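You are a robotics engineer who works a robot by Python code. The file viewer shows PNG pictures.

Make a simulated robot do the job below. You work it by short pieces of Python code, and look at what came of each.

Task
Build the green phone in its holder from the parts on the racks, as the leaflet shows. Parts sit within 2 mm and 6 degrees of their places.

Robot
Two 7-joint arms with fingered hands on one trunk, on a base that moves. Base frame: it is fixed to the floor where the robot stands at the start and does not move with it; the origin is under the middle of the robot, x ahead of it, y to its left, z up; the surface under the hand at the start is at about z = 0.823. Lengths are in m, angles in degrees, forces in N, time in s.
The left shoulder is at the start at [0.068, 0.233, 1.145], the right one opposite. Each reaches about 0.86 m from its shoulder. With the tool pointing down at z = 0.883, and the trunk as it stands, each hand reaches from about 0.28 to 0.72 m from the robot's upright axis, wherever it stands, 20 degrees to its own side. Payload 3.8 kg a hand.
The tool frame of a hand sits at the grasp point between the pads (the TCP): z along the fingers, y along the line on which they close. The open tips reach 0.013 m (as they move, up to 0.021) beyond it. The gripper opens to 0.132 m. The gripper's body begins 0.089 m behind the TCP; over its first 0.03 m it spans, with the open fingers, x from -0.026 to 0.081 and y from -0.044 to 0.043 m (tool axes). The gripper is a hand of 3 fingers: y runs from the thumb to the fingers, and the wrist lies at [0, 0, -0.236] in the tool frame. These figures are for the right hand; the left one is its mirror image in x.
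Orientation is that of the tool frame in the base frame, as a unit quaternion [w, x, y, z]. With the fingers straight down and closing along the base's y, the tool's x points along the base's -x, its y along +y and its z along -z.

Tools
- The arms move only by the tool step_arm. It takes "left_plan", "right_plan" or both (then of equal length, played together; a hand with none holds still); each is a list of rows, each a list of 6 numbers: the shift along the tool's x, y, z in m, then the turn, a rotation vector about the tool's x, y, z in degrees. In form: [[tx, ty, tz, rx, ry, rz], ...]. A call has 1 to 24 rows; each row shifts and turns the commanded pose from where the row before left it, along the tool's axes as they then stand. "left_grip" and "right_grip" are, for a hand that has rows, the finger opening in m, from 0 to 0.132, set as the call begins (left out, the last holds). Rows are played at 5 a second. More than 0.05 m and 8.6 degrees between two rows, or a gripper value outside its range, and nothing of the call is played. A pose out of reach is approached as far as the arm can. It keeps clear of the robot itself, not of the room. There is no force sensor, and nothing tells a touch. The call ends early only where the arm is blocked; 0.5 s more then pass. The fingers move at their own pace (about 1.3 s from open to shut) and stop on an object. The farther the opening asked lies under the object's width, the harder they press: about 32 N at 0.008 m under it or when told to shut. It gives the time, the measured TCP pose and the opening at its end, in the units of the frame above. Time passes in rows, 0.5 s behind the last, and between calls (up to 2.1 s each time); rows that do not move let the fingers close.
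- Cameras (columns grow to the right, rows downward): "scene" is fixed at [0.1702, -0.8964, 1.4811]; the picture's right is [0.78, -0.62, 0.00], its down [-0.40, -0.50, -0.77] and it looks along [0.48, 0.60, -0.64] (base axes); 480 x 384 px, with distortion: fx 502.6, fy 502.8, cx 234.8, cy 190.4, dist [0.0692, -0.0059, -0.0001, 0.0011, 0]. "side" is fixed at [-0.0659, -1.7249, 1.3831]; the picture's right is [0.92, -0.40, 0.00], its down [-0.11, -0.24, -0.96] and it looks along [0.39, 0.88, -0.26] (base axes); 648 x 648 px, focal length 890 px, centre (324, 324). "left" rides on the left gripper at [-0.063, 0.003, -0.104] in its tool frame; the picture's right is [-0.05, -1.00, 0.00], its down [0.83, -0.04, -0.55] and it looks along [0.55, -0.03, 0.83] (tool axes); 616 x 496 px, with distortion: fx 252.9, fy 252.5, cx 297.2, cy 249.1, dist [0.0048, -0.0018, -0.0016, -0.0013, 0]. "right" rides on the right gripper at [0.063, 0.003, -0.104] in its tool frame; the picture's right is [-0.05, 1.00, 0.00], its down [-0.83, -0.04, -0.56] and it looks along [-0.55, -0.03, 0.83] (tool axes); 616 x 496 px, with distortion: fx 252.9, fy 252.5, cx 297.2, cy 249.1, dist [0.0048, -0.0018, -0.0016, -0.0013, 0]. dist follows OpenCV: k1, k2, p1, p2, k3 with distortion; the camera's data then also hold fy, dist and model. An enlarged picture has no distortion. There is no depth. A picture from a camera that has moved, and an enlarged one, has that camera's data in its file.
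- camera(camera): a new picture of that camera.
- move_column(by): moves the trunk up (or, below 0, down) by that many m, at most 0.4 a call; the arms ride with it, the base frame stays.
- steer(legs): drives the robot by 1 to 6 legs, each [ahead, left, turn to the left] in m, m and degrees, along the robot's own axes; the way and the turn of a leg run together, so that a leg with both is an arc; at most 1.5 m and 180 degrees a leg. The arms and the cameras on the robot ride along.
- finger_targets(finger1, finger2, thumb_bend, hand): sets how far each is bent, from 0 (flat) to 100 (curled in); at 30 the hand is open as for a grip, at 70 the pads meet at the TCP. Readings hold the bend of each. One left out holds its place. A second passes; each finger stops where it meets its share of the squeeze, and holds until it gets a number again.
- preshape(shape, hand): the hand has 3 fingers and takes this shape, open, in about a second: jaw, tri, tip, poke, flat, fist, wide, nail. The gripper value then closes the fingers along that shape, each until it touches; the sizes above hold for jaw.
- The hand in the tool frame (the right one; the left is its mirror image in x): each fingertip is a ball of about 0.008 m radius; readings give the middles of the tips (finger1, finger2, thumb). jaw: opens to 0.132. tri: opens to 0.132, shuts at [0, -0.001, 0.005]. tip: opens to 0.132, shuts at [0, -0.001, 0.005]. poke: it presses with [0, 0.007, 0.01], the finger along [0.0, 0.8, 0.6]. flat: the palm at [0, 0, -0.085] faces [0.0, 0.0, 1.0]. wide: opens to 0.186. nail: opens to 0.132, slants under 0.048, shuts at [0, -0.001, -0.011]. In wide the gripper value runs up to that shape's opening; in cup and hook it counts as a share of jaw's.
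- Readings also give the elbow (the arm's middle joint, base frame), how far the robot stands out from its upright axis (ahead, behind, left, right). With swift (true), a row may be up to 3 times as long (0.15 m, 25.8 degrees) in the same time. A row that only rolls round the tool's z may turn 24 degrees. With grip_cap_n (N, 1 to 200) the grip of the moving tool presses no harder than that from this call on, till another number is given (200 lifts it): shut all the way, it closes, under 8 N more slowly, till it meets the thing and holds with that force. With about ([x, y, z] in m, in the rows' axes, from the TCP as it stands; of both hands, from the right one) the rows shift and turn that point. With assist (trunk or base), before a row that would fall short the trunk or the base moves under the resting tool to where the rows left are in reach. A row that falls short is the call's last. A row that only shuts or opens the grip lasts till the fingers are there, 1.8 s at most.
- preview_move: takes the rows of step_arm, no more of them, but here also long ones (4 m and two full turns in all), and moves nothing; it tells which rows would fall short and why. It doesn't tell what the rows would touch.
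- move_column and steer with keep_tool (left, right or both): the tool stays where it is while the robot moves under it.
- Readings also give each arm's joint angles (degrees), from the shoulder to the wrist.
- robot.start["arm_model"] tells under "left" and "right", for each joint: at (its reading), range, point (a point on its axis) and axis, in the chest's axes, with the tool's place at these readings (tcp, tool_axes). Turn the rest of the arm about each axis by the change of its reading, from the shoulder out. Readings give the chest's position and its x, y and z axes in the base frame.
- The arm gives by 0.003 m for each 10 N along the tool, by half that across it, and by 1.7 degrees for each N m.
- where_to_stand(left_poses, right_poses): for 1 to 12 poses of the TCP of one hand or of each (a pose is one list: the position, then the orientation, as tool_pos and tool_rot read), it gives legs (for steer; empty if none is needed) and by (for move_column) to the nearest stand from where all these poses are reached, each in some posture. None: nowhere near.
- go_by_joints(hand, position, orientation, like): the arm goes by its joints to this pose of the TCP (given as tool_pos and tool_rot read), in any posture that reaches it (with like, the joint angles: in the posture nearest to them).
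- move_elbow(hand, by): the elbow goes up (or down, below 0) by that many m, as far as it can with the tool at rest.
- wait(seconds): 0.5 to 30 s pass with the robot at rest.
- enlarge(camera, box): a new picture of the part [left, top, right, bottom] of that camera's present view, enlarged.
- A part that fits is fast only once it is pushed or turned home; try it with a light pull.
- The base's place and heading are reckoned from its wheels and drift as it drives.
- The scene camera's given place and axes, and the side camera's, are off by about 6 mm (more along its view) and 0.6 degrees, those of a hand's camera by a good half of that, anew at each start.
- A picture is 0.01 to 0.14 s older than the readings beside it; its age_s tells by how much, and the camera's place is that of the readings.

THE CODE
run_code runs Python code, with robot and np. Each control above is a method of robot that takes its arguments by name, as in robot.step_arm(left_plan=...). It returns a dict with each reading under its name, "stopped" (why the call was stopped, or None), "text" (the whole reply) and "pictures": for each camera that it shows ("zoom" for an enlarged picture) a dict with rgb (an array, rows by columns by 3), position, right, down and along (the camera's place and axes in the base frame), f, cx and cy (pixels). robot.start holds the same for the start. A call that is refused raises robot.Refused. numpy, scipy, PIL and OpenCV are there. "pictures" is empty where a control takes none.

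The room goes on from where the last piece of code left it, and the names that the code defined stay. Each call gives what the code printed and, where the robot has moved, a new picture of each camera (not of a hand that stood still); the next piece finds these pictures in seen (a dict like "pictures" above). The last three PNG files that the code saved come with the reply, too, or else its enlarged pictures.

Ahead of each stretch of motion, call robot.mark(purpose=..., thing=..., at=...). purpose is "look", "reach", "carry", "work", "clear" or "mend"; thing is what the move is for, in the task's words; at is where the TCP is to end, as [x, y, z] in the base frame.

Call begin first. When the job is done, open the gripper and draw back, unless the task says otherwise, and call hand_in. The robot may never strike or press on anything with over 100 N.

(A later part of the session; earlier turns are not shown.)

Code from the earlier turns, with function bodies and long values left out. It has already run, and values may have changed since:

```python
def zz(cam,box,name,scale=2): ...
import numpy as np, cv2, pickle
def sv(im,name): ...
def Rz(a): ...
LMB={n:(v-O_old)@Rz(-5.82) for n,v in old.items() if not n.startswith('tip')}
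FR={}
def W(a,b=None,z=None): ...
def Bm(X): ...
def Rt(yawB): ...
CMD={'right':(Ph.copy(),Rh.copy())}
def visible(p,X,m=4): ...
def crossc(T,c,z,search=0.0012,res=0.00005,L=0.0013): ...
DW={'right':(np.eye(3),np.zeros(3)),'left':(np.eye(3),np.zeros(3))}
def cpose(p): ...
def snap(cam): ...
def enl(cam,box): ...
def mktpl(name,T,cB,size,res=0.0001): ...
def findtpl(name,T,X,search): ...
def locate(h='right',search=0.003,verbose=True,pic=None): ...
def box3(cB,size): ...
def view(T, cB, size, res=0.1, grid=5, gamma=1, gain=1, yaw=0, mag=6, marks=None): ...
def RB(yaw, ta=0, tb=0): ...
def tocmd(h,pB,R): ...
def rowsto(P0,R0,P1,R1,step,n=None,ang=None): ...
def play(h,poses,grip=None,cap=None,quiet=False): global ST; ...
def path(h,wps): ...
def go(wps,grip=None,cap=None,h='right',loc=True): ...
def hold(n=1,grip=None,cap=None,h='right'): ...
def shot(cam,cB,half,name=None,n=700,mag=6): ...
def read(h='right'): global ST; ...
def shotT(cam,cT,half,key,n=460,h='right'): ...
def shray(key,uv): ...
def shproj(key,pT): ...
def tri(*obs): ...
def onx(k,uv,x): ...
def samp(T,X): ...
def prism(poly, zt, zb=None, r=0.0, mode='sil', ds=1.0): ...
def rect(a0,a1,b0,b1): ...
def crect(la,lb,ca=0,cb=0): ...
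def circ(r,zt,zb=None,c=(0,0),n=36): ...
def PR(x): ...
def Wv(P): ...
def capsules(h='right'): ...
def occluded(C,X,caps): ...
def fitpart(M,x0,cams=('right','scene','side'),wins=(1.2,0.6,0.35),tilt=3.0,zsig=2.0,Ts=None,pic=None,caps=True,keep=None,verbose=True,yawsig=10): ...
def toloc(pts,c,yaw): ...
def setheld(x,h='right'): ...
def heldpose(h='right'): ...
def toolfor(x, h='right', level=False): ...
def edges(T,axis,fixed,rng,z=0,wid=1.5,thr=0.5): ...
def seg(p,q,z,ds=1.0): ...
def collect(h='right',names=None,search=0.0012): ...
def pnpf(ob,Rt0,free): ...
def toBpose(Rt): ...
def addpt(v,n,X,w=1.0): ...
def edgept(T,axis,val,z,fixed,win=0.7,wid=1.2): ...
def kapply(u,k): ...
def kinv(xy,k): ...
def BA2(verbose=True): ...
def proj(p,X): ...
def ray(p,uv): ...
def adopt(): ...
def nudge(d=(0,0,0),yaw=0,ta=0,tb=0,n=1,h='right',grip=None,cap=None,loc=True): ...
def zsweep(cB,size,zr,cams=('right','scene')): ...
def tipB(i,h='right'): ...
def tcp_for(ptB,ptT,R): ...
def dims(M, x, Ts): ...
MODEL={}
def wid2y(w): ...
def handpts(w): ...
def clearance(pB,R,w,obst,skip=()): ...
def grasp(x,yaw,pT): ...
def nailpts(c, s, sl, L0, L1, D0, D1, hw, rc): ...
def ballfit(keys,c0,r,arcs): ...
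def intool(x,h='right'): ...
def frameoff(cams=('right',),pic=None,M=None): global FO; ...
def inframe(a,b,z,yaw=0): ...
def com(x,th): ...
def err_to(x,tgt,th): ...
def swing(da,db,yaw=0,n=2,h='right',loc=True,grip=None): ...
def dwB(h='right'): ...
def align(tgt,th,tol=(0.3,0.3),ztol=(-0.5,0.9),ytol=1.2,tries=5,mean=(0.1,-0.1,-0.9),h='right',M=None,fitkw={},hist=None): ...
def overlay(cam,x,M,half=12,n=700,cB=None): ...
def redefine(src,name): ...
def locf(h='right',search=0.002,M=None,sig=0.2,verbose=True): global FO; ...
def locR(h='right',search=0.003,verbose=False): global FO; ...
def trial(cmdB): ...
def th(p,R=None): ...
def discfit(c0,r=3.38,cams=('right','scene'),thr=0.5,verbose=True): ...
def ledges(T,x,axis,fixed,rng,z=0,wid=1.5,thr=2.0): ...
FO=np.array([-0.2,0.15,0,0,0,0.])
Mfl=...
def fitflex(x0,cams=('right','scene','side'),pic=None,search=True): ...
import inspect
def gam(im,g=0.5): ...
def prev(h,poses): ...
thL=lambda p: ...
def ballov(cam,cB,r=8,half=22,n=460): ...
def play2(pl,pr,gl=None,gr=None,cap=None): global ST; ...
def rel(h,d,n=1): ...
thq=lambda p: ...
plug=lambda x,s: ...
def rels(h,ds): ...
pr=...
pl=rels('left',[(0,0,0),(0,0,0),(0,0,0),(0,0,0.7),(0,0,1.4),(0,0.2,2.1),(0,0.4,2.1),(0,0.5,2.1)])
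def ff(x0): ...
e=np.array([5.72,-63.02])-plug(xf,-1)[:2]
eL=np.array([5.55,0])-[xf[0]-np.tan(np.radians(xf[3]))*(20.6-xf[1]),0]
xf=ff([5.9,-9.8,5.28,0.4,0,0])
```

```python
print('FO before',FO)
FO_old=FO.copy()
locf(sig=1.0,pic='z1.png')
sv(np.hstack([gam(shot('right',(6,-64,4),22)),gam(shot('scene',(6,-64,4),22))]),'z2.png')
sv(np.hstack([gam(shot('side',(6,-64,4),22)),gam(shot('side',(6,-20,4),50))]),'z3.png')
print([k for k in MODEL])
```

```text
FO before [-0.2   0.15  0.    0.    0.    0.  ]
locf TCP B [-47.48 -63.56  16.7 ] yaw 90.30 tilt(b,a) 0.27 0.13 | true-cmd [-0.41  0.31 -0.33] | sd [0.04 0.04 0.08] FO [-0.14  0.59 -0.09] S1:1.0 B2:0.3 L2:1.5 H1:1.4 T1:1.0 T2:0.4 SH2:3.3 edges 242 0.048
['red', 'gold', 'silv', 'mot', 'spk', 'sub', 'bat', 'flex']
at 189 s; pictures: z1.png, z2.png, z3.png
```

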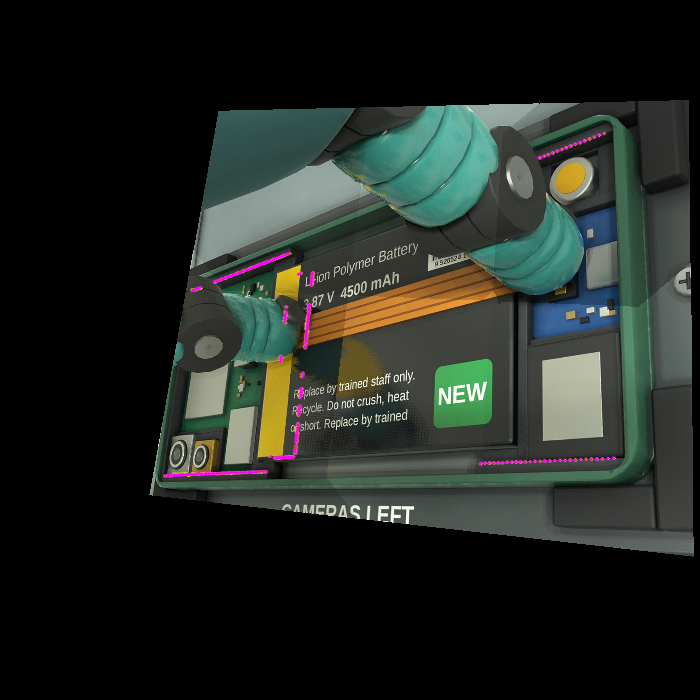

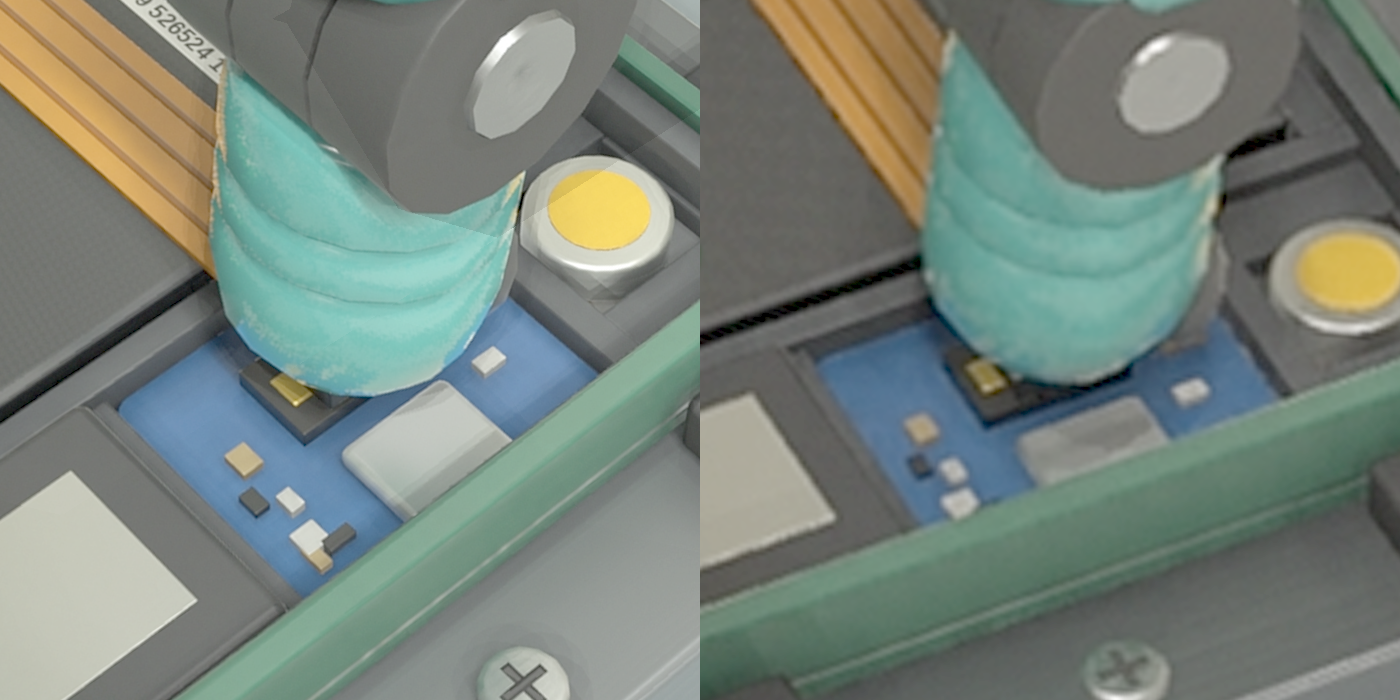

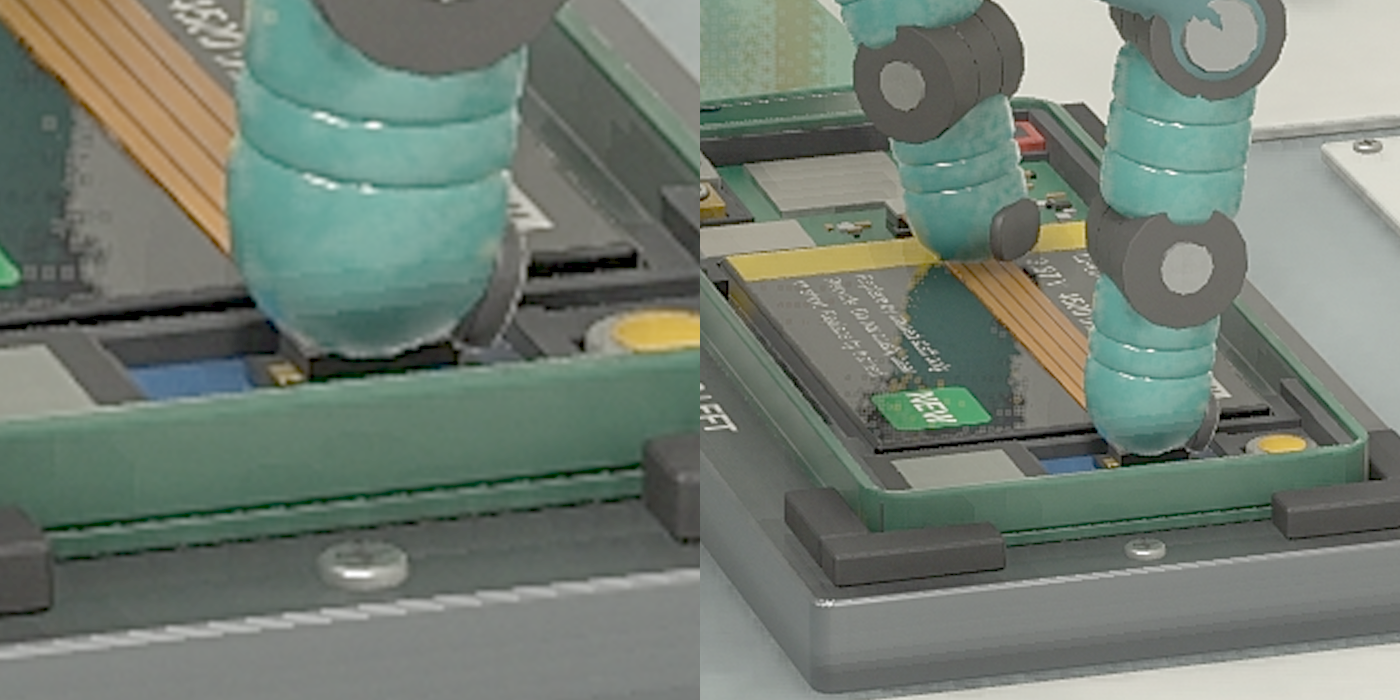

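```python
FO=FO_old.copy()
nudge((-1.1,0,0),n=3)
locate('left',search=0.004); print('thumbs',tipB(2),tipB(2,'left'))
xf=ff([5.9,-9.8,5.28,0.4,0,0])
sv(np.hstack([gam(shot('side',(6,-62,4),10)),gam(shot('left',(6,43,4),10))]),'z3.png')
```

```text
t 189.8 stop None B [-50.65 -63.44  17.85] cmd [-48.17 -63.88  17.04] roterr [ 0.19 -0.02 -0.25] w 0.0913 bend [43.0, 43.0, 43.0] tips [[0.0124, 0.0534, 0.0052], [-0.0119, 0.053, 0.0064], [-0.0001, -0.0538, 0.0048]] q [87.9, 90.0, -76.8, 109.8, -85.8, 74.5, 45.9] chest [0.024, 0.0005, 1.1257]
true TCP B [-48.97 -63.63  16.76] yaw 90.34 tilt(b,a) 0.39 0.03 | true-cmd [-0.8   0.25 -0.28] | sd [0.04 0.05 0.11] S1:1.0 B2:1.3 L2:0.6 H1:0.6 T1:0.6 T2:0.5 SH2:1.0
true TCP B [-43.12  79.19  11.47] yaw 40.02 tilt(b,a) -3.36 -2.49 | true-cmd [ 0.31 -0.54  1.71] | sd [0.07 0.07 0.17] B2:0.0 L2:0.1 T1:0.1 T2:0.1
thumbs [  4.79398912 -63.20858318  11.59122566] [ 5.13837013 22.05441629 12.88043792]
part a,b,z [ 5.39 -9.53  5.27] yaw -0.45 tilt(a,b) -0.00 0.00 sd [0.03 0.06 0.03 0.05 0.   0.  ] [('right', 76, 0.08), ('side', 43, 0.075), ('left', 60, 0.056), ('scene', 13, 0.083)]
plugs [  4.97 -62.53   5.27] [ 5.81 43.47  5.27] want (5.72,-63.02) (5.51,42.99)
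at 190 s; pictures: scene, side, z3.png
```

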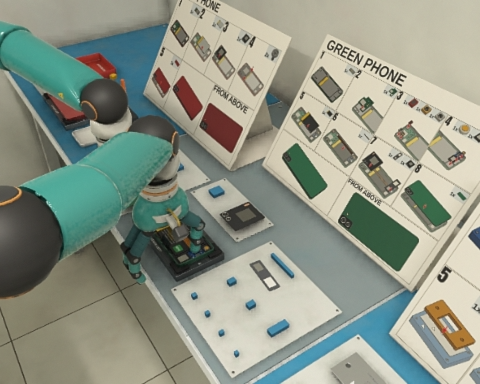

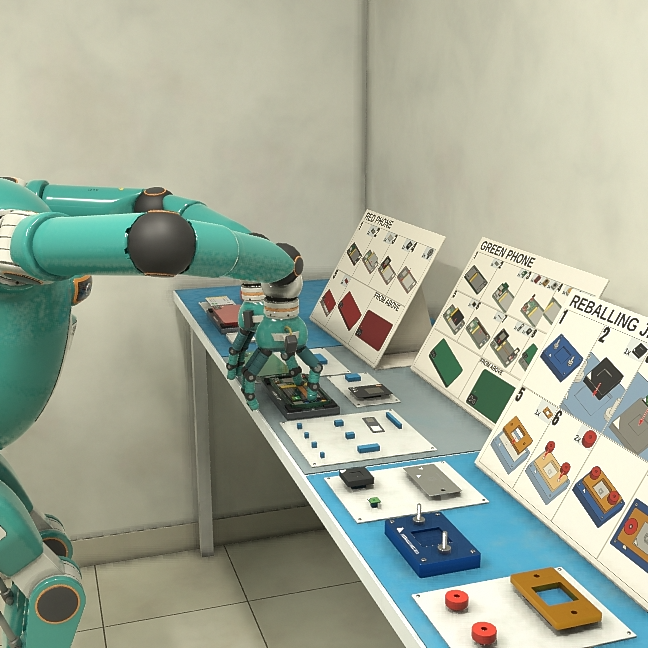

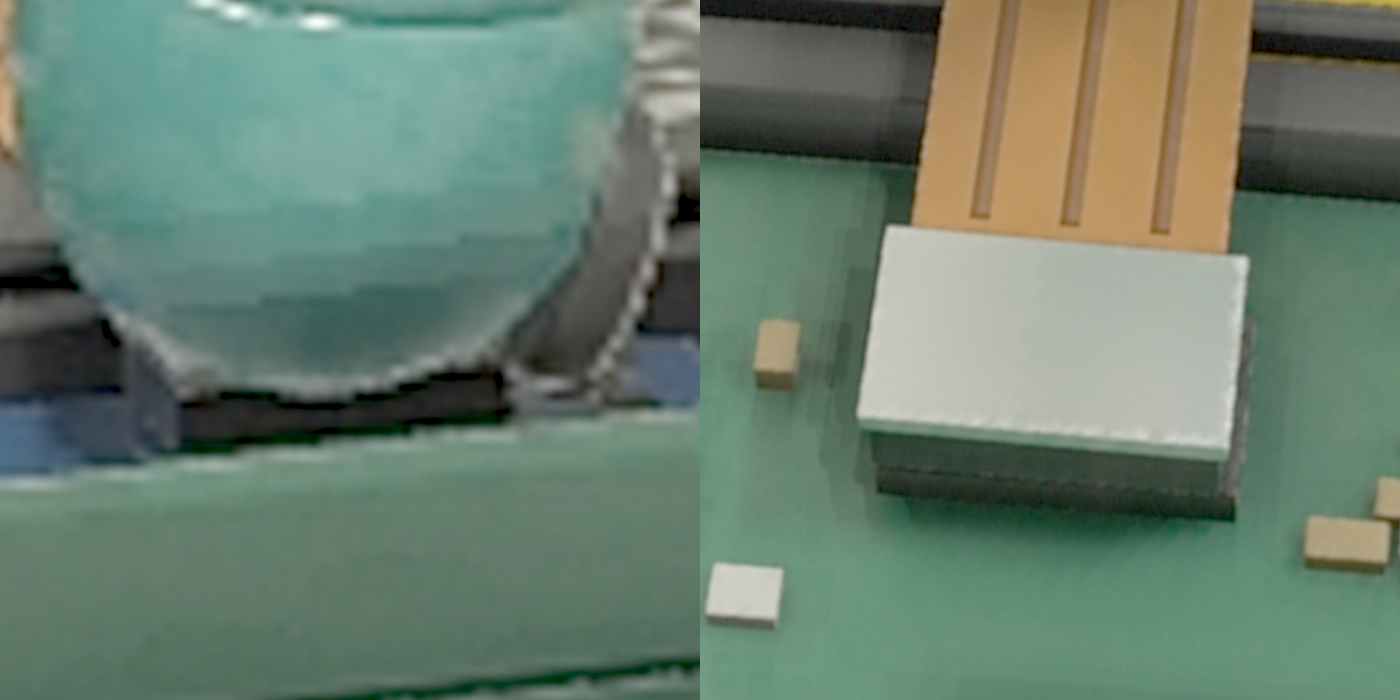

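```python
robot.mark(purpose='work',thing='flex cable',at=[float(v) for v in W(thL((5.5,43.3,12.8)))])
pr=rels('right',[(0.1,-0.1,-1.2),(0.1,-0.1,-2.4),(0.1,-0.1,-3.6)])
pl=rels('left',[(0,0,0),(0,0,2),(0.2,2,5),(0.4,12,6),(0.6,20,5),(0.6,21.6,2.6),(0.6,21.8,1.2),(0.6,21.8,0),(0.4,22,-1.3),(0.2,22.2,-2.6),(0.1,22.3,-3.9),(0.1,22.3,-3.9)])
play2(pl,pr)
locate('right',search=0.005); locate('left',search=0.005); print('thumbs',tipB(2),tipB(2,'left'))
keep=lambda c,M:(M[:,1]<36)&(M[:,1]>-45)
xx=fitpart(Mfl,xf,cams=('right','side','scene'),tilt=1e-4,zsig=0.5,wins=(1.0,0.5,0.3),keep=keep,pic='z1.png')
sv(np.hstack([gam(shot('side',(6,-62,4),10)),gam(shot('left',(6,43,4),10))]),'z3.png')
```

```text
t 192.6 stop None B [-43.71 101.66  10.55] cmd [-43.33 102.03   5.86] roterr [ 1.08 -0.17 -0.11] w 0.1317 bend [30.0, 30.0, 29.0] tips [[-0.0124, 0.0742, 0.0053], [0.0119, 0.0737, 0.0048], [0.0, -0.0777, 0.004]] q [116.4, 4.0, -87.5, 57.1, -83.7, 74.6, 20.9] chest [0.0239, 0.0004, 1.1256]
t 192.6 stop None B [-49.99 -63.07  15.85] cmd [-48.07 -63.98  13.44] roterr [ 0.92  0.02 -0.17] w 0.0918 bend [43.0, 43.0, 42.0] tips [[0.0124, 0.0534, 0.0052], [-0.0119, 0.053, 0.0064], [-0.0001, -0.0538, 0.0048]] q [87.6, 90.2, -76.7, 110.3, -86.4, 74.0, 46.3] chest [0.0239, 0.0004, 1.1256]
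true TCP B [-49.21 -63.24  15.83] yaw 90.27 tilt(b,a) -0.17 -0.02 | true-cmd [-1.15  0.74  2.39] | sd [0.04 0.05 0.11] S1:0.8 B2:0.4 L2:0.5 H1:0.3 T1:0.6 T2:0.4
true TCP B [-43.11 101.65   9.97] yaw 39.86 tilt(b,a) -3.37 -2.64 | true-cmd [ 0.22 -0.38  4.11] | sd [0.18 0.08 0.36] L2:0.1 T1:0.2
thumbs [  4.60045435 -62.88794183  11.18594086] [ 6.83713566 42.02269864 11.64970345]
part a,b,z [ 5.71 -9.54  5.2 ] yaw -0.51 tilt(a,b) -0.00 0.00 sd [0.12 3.33 0.22 0.07 0.   0.  ] [('right', 94, 0.08), ('side', 73, 0.053), ('scene', 42, 0.087)]
at 193 s; pictures: scene, left, side, z1.png, z3.png
```

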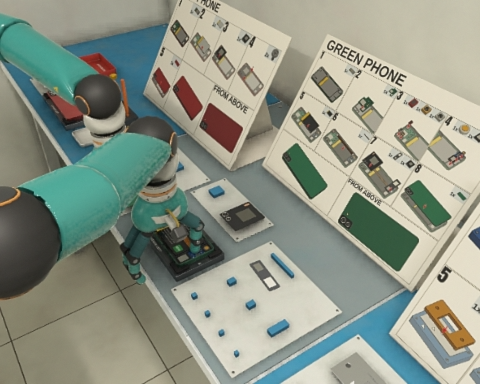

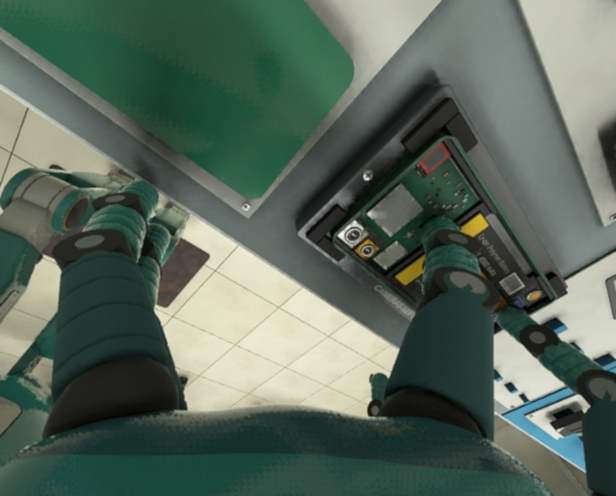

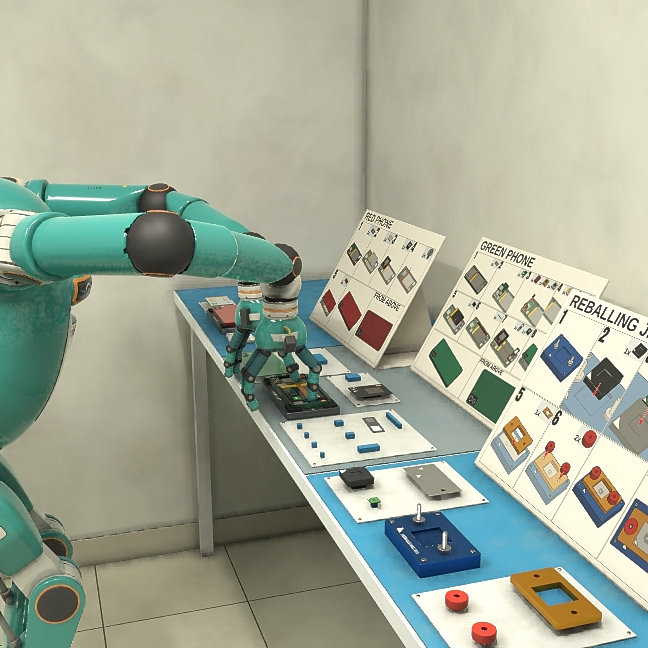

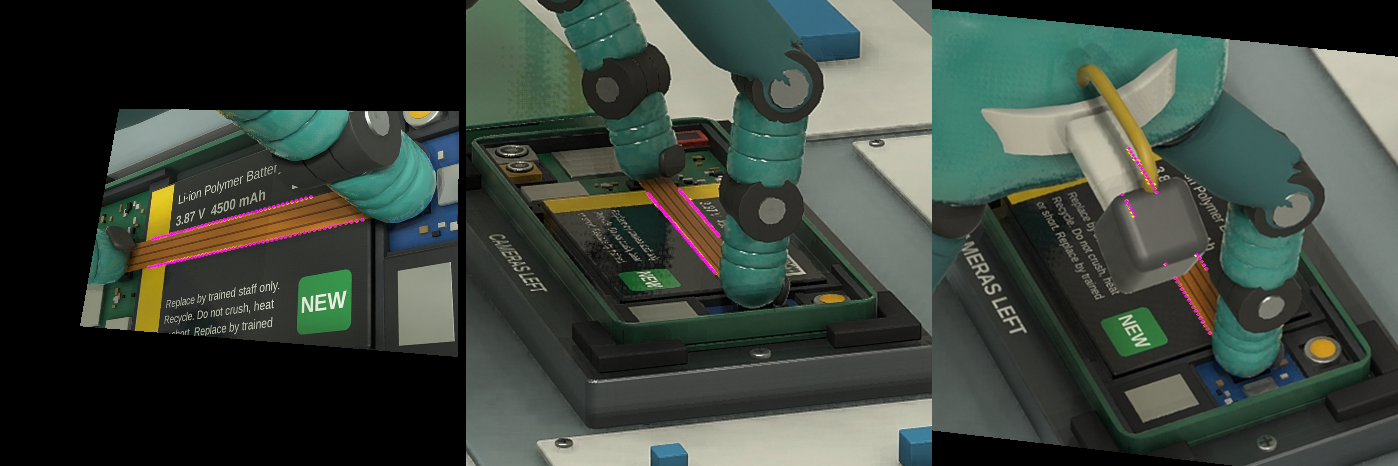

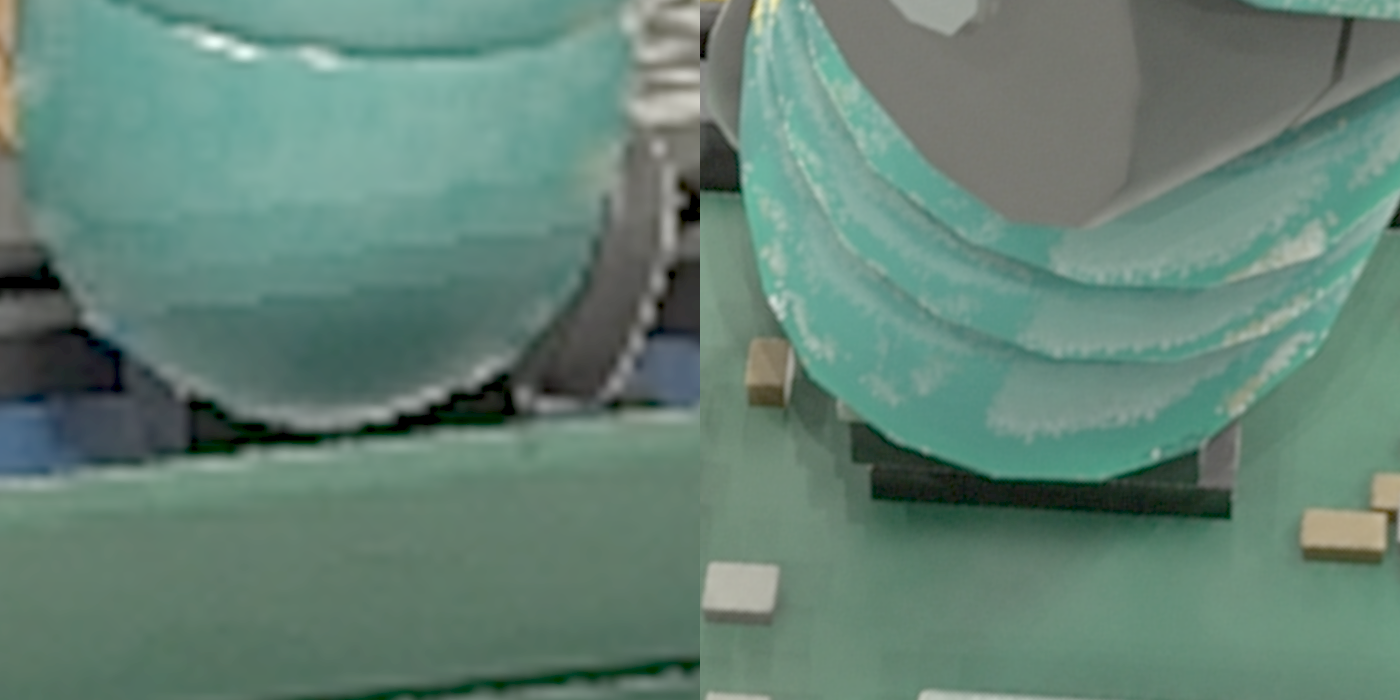

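```python
park=(-135,390,190)
robot.mark(purpose='clear',thing='flex cable',at=[float(v) for v in W(park)])
DW['left']=(np.eye(3),np.zeros(3))
c0=Bm(CMD['left'][0])
poses=path('left',[(c0+[0,0,5],CMD['left'][1],2.5),(c0+[0,1,14],CMD['left'][1],9),(c0+[-10,22,42],RB(37,-1.5,-2),20),(c0+[-35,80,95],RB(29),42),(park,RB(6),48)])
print(len(poses),prev('left',poses)[:150])
play('left',poses)
locate('right',search=0.003)
keep=lambda c,M:(M[:,1]>-45)
xx=fitpart(Mfl,xx,cams=('right','side','scene'),tilt=1e-4,zsig=0.5,wins=(1.0,0.5,0.3),keep=keep,pic='z1.png'); print(plug(xx,-1),plug(xx,1))
```

```text
13 every row is in reach
left fingertips at the last pose, as now bent (base frame): [[0.424, 0.175, 1.024], [0.4, 0.175, 1.024], [0.413, 0.024, 1.025]]
t 196.3 stop None B [-135.89  389.09  185.75] cmd [-135.  390.  190.] roterr [0.11 0.   0.09] w 0.1315 bend [30.0, 30.0, 30.0] tips [[-0.0124, 0.0742, 0.0053], [0.0119, 0.0737, 0.0048], [-0.0002, -0.0747, 0.004]] q [122.4, 61.8, -75.7, 114.1, -68.9, 91.0, -10.0] chest [0.0253, 0.001, 1.1234]
true TCP B [-48.7  -63.04  15.6 ] yaw 90.35 tilt(b,a) -0.11 0.05 | true-cmd [-0.64  0.93  2.16] | sd [0.04 0.05 0.11] S1:1.0 B2:1.2 L2:0.6 H1:0.7 P2:0.4 T1:0.5 T2:0.8 SH2:1.0
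part a,b,z [ 5.46 -9.01  5.6 ] yaw -0.47 tilt(a,b) -0.00 0.00 sd [0.09 0.27 0.16 0.05 0.   0.  ] [('right', 160, 0.099), ('side', 141, 0.1), ('scene', 80, 0.199)]
[  5.02810865 -62.01178643   5.59893022] [ 5.89790663 43.98464488  5.59893019]
at 196 s; pictures: scene, left, side, z1.png
```

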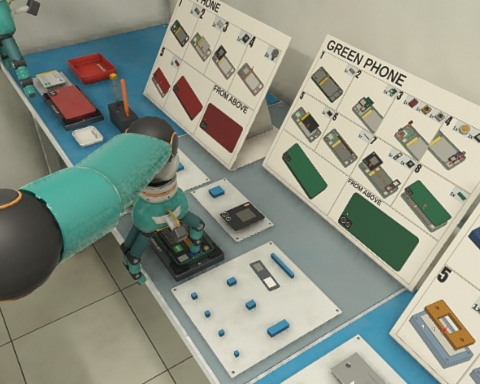

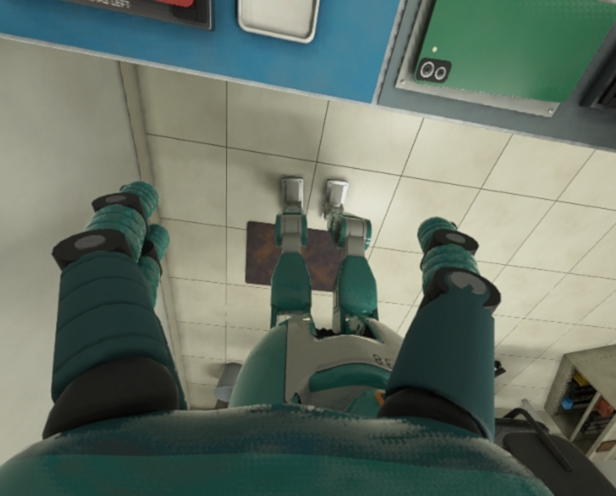

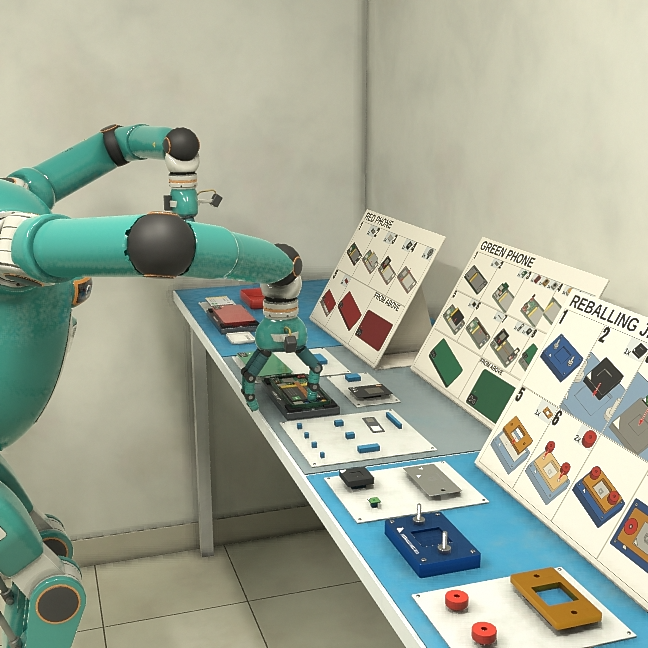

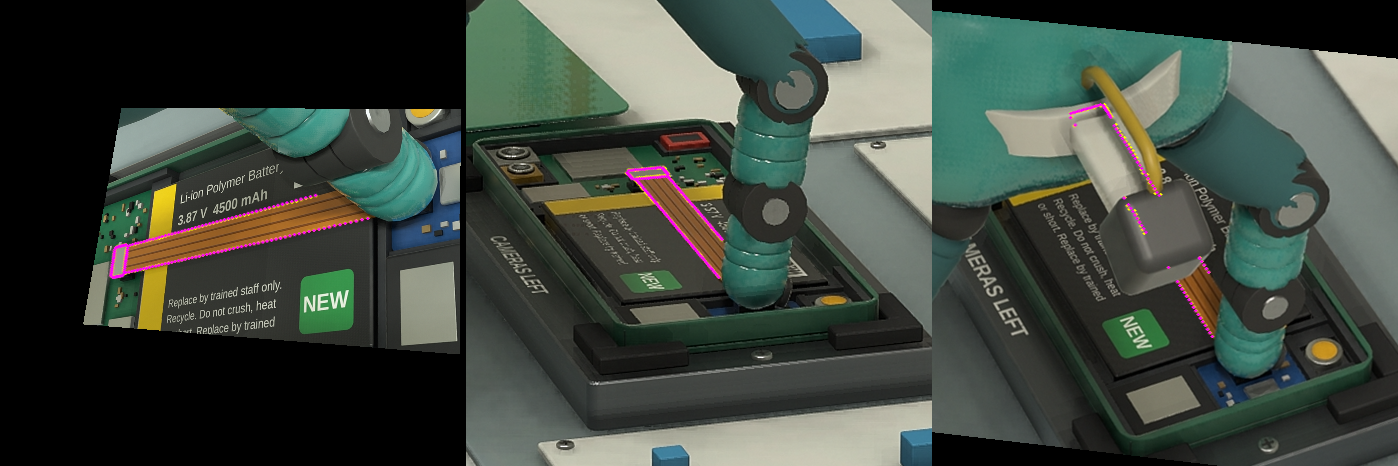

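```python
zz('scene',[300,95,440,235],'z1.png',2)
MODEL['lpl']=prism(crect(22.2,68.9),0,-0.8,r=1.5)
xl=fitpart(MODEL['lpl'],[84.4,-162.5,-12.35,-5],cams=('right','scene','side'),tilt=1e-4,pic='z2.png')
dims(MODEL['lpl'],xl,LASTTS)
sv(view('scene',(84.4,-162.5,-12.4),(110,130),res=0.12,grid=10),'z3.png')
```

```text
part a,b,z [  83.67 -162.1   -12.64] yaw -4.88 tilt(a,b) 0.00 0.00 sd [0.07 0.09 0.09 0.1  0.   0.  ] [('right', 15, 0.049), ('scene', 164, 0.105), ('side', 164, 0.09)]
    right {(0, -1, np.float64(34.45)): -0.6, (1, 0, np.float64(11.1)): -0.6, (0, 1, np.float64(34.45)): -0.6, (-1, 0, np.float64(11.1)): -0.6}
    scene {(0, -1, np.float64(34.45)): 0.07, (1, 0, np.float64(11.1)): -0.2, (0, 1, np.float64(34.45)): -0.02, (-1, 0, np.float64(11.1)): -0.14}
    side {(0, -1, np.float64(34.45)): -0.24, (1, 0, np.float64(11.1)): -0.15, (0, 1, np.float64(34.45)): -0.07, (-1, 0, np.float64(11.1)): -0.24}
at 196 s; pictures: z1.png, z2.png, z3.png
```

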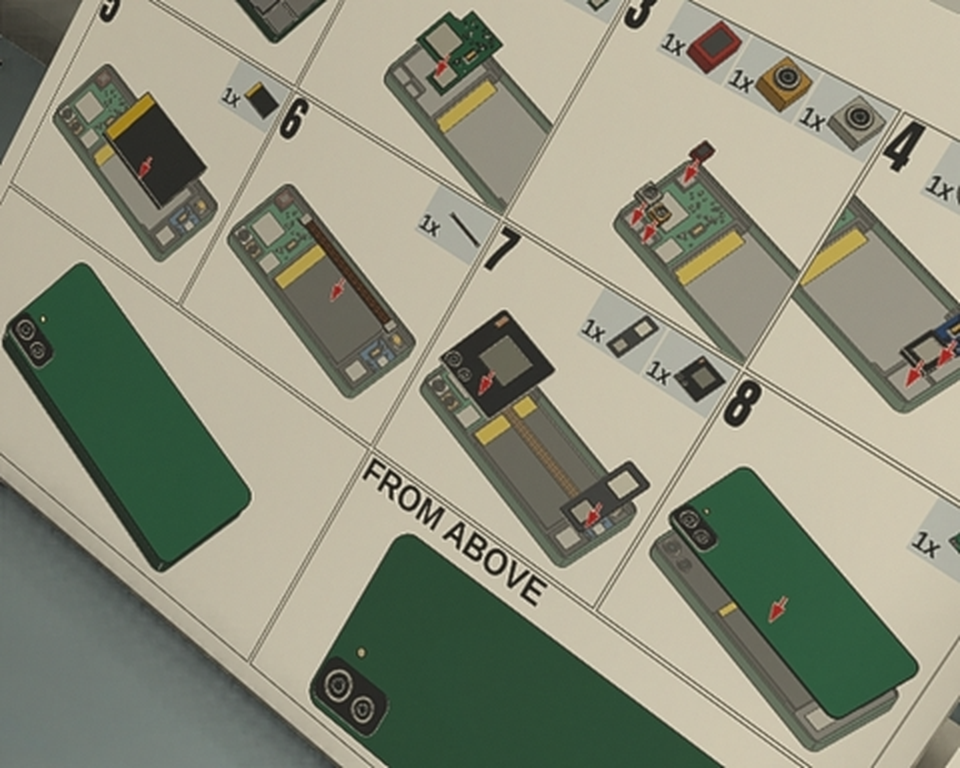

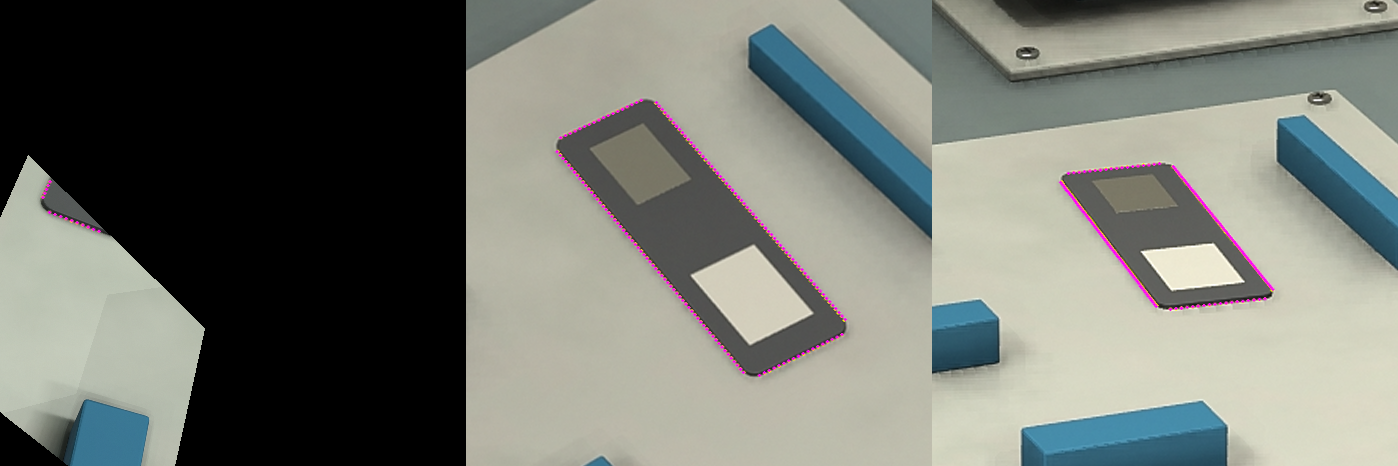

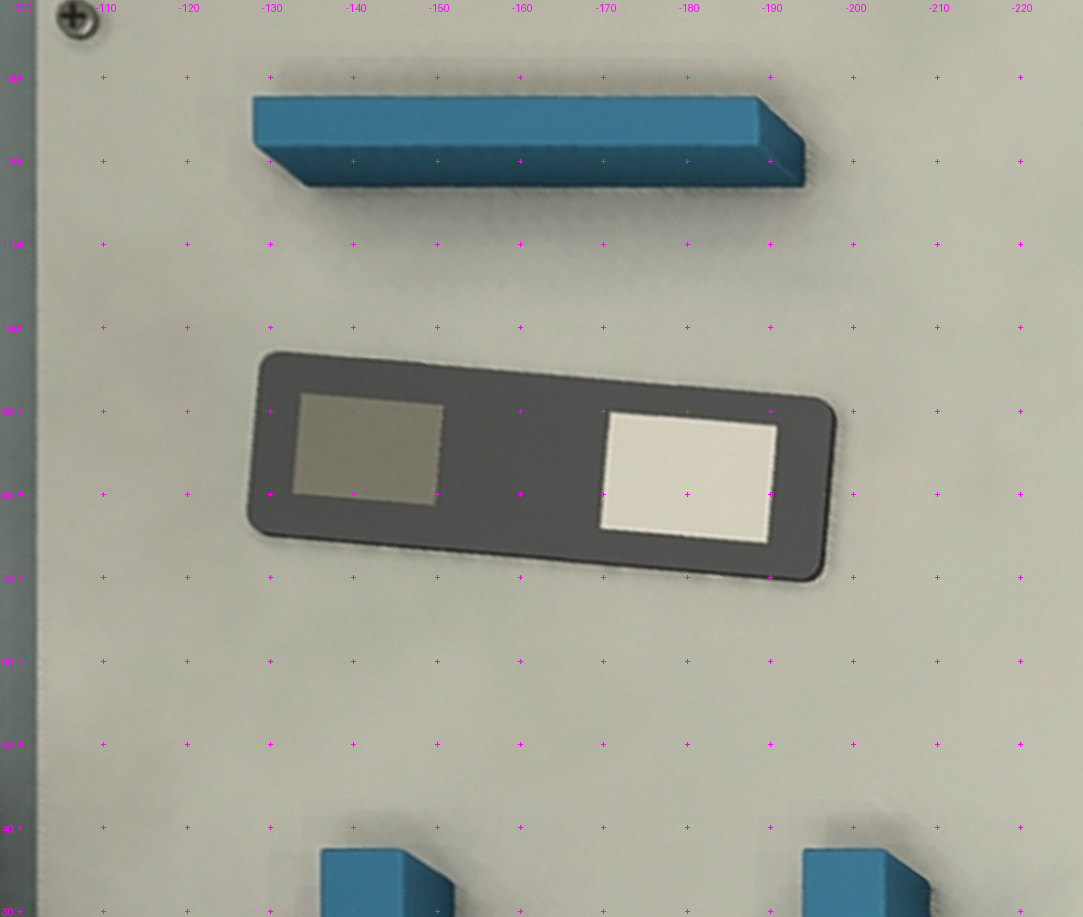

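```python
zz('scene',[356,146,404,204],'z1.png',2)
zz('scene',[388,172,440,236],'z2.png',2)
zz('side',[492,290,550,345],'z3.png',2)
print(LMB['PL1']*1000,LMB['PL2']*1000)
```

```text
[  84.5  -170.    -12.45] [  86.5  -151.    -12.45]
at 196 s; pictures: z1.png, z2.png, z3.png
```

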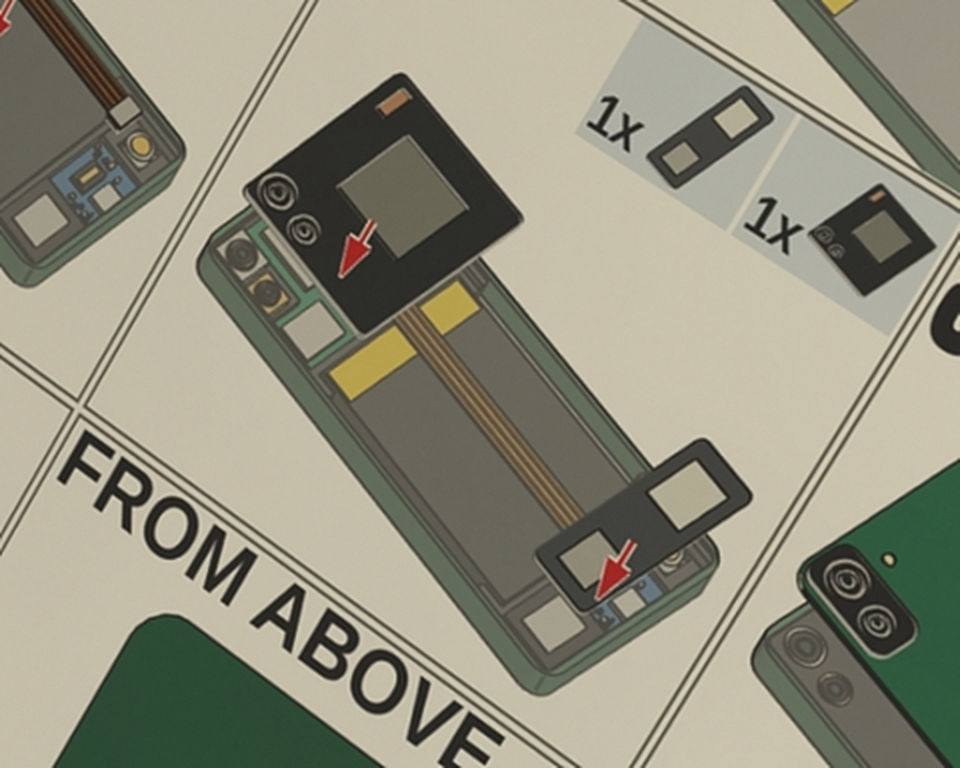

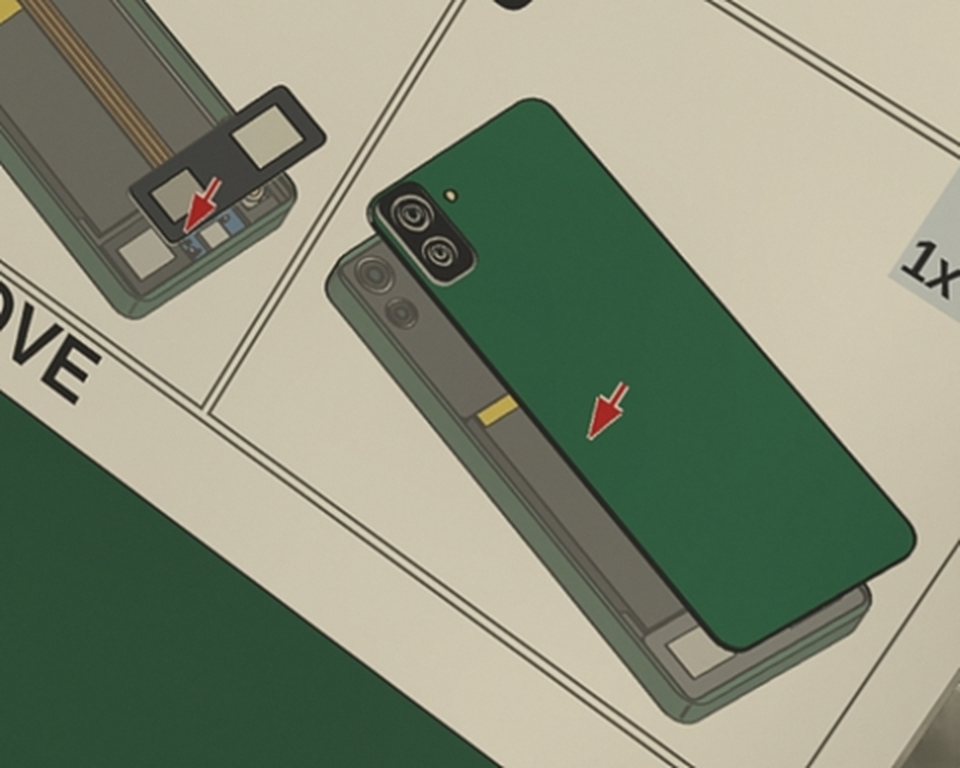

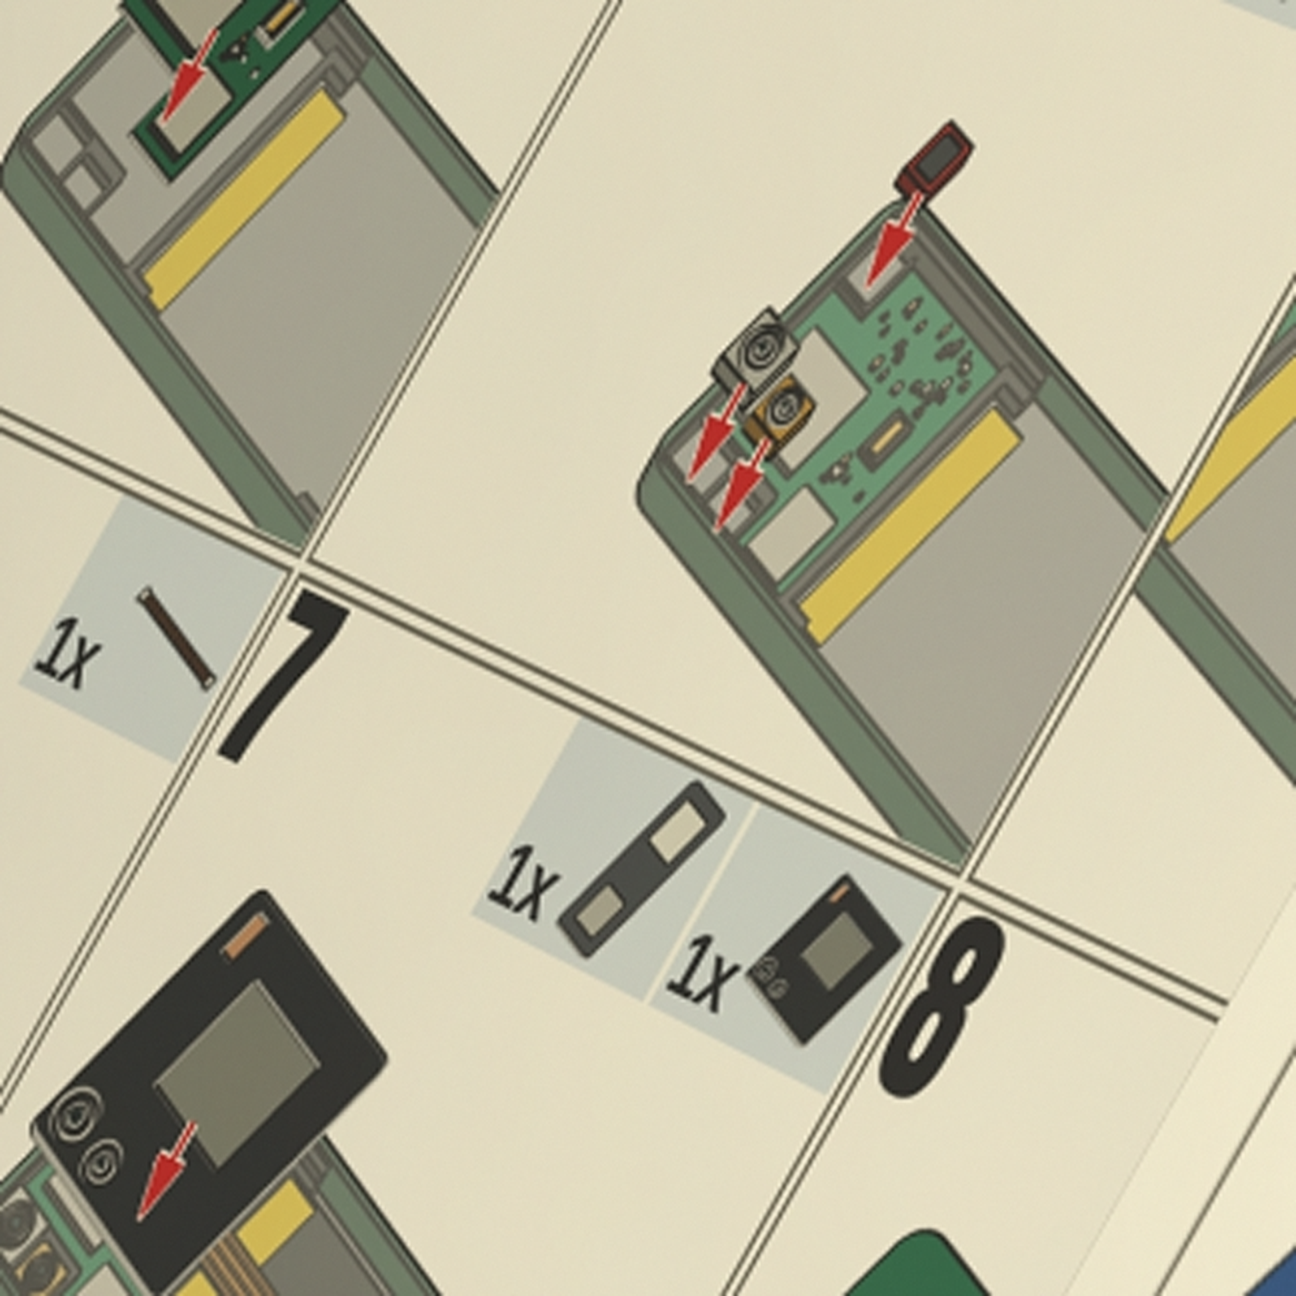

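```python
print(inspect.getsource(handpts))
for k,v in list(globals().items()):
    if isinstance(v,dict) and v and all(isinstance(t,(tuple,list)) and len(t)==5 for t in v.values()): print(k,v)
sv(view('scene',(45,-200,-4.3),(230,230),res=0.25,grid=20),'z1.png')
```

```text
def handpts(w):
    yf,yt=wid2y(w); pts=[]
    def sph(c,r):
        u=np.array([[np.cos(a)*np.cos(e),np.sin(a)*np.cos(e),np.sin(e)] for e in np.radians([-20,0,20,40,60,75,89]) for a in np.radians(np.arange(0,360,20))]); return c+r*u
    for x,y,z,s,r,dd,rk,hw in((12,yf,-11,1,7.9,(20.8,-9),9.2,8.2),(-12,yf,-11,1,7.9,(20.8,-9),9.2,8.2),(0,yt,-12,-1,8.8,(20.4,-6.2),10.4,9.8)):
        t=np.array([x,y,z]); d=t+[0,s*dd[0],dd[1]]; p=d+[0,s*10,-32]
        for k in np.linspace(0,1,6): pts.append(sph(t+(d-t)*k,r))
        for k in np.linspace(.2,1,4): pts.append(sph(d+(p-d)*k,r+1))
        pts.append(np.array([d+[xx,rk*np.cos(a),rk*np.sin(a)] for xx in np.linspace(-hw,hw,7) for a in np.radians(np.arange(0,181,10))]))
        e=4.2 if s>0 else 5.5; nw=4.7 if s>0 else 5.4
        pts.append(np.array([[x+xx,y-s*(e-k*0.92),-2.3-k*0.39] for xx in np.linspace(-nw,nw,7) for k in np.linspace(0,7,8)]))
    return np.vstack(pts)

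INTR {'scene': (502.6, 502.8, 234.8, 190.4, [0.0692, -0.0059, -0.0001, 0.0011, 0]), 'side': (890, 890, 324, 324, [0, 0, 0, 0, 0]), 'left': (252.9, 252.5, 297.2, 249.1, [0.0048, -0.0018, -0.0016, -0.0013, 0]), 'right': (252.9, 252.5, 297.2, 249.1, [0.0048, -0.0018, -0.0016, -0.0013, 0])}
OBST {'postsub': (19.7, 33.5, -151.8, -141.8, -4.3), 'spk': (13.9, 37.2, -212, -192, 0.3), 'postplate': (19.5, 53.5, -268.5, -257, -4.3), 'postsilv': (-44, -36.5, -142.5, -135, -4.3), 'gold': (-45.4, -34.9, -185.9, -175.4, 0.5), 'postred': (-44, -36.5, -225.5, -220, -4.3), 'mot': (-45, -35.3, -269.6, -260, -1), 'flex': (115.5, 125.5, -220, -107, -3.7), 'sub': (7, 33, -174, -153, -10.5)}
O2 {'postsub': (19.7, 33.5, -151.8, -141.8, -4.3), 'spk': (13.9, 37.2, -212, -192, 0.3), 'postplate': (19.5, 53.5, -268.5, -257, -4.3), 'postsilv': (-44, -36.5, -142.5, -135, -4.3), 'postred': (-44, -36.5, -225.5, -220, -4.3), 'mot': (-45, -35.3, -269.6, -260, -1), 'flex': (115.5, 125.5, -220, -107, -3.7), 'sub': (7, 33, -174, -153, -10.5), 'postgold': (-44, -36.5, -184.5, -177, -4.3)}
at 196 s; pictures: z1.png
```

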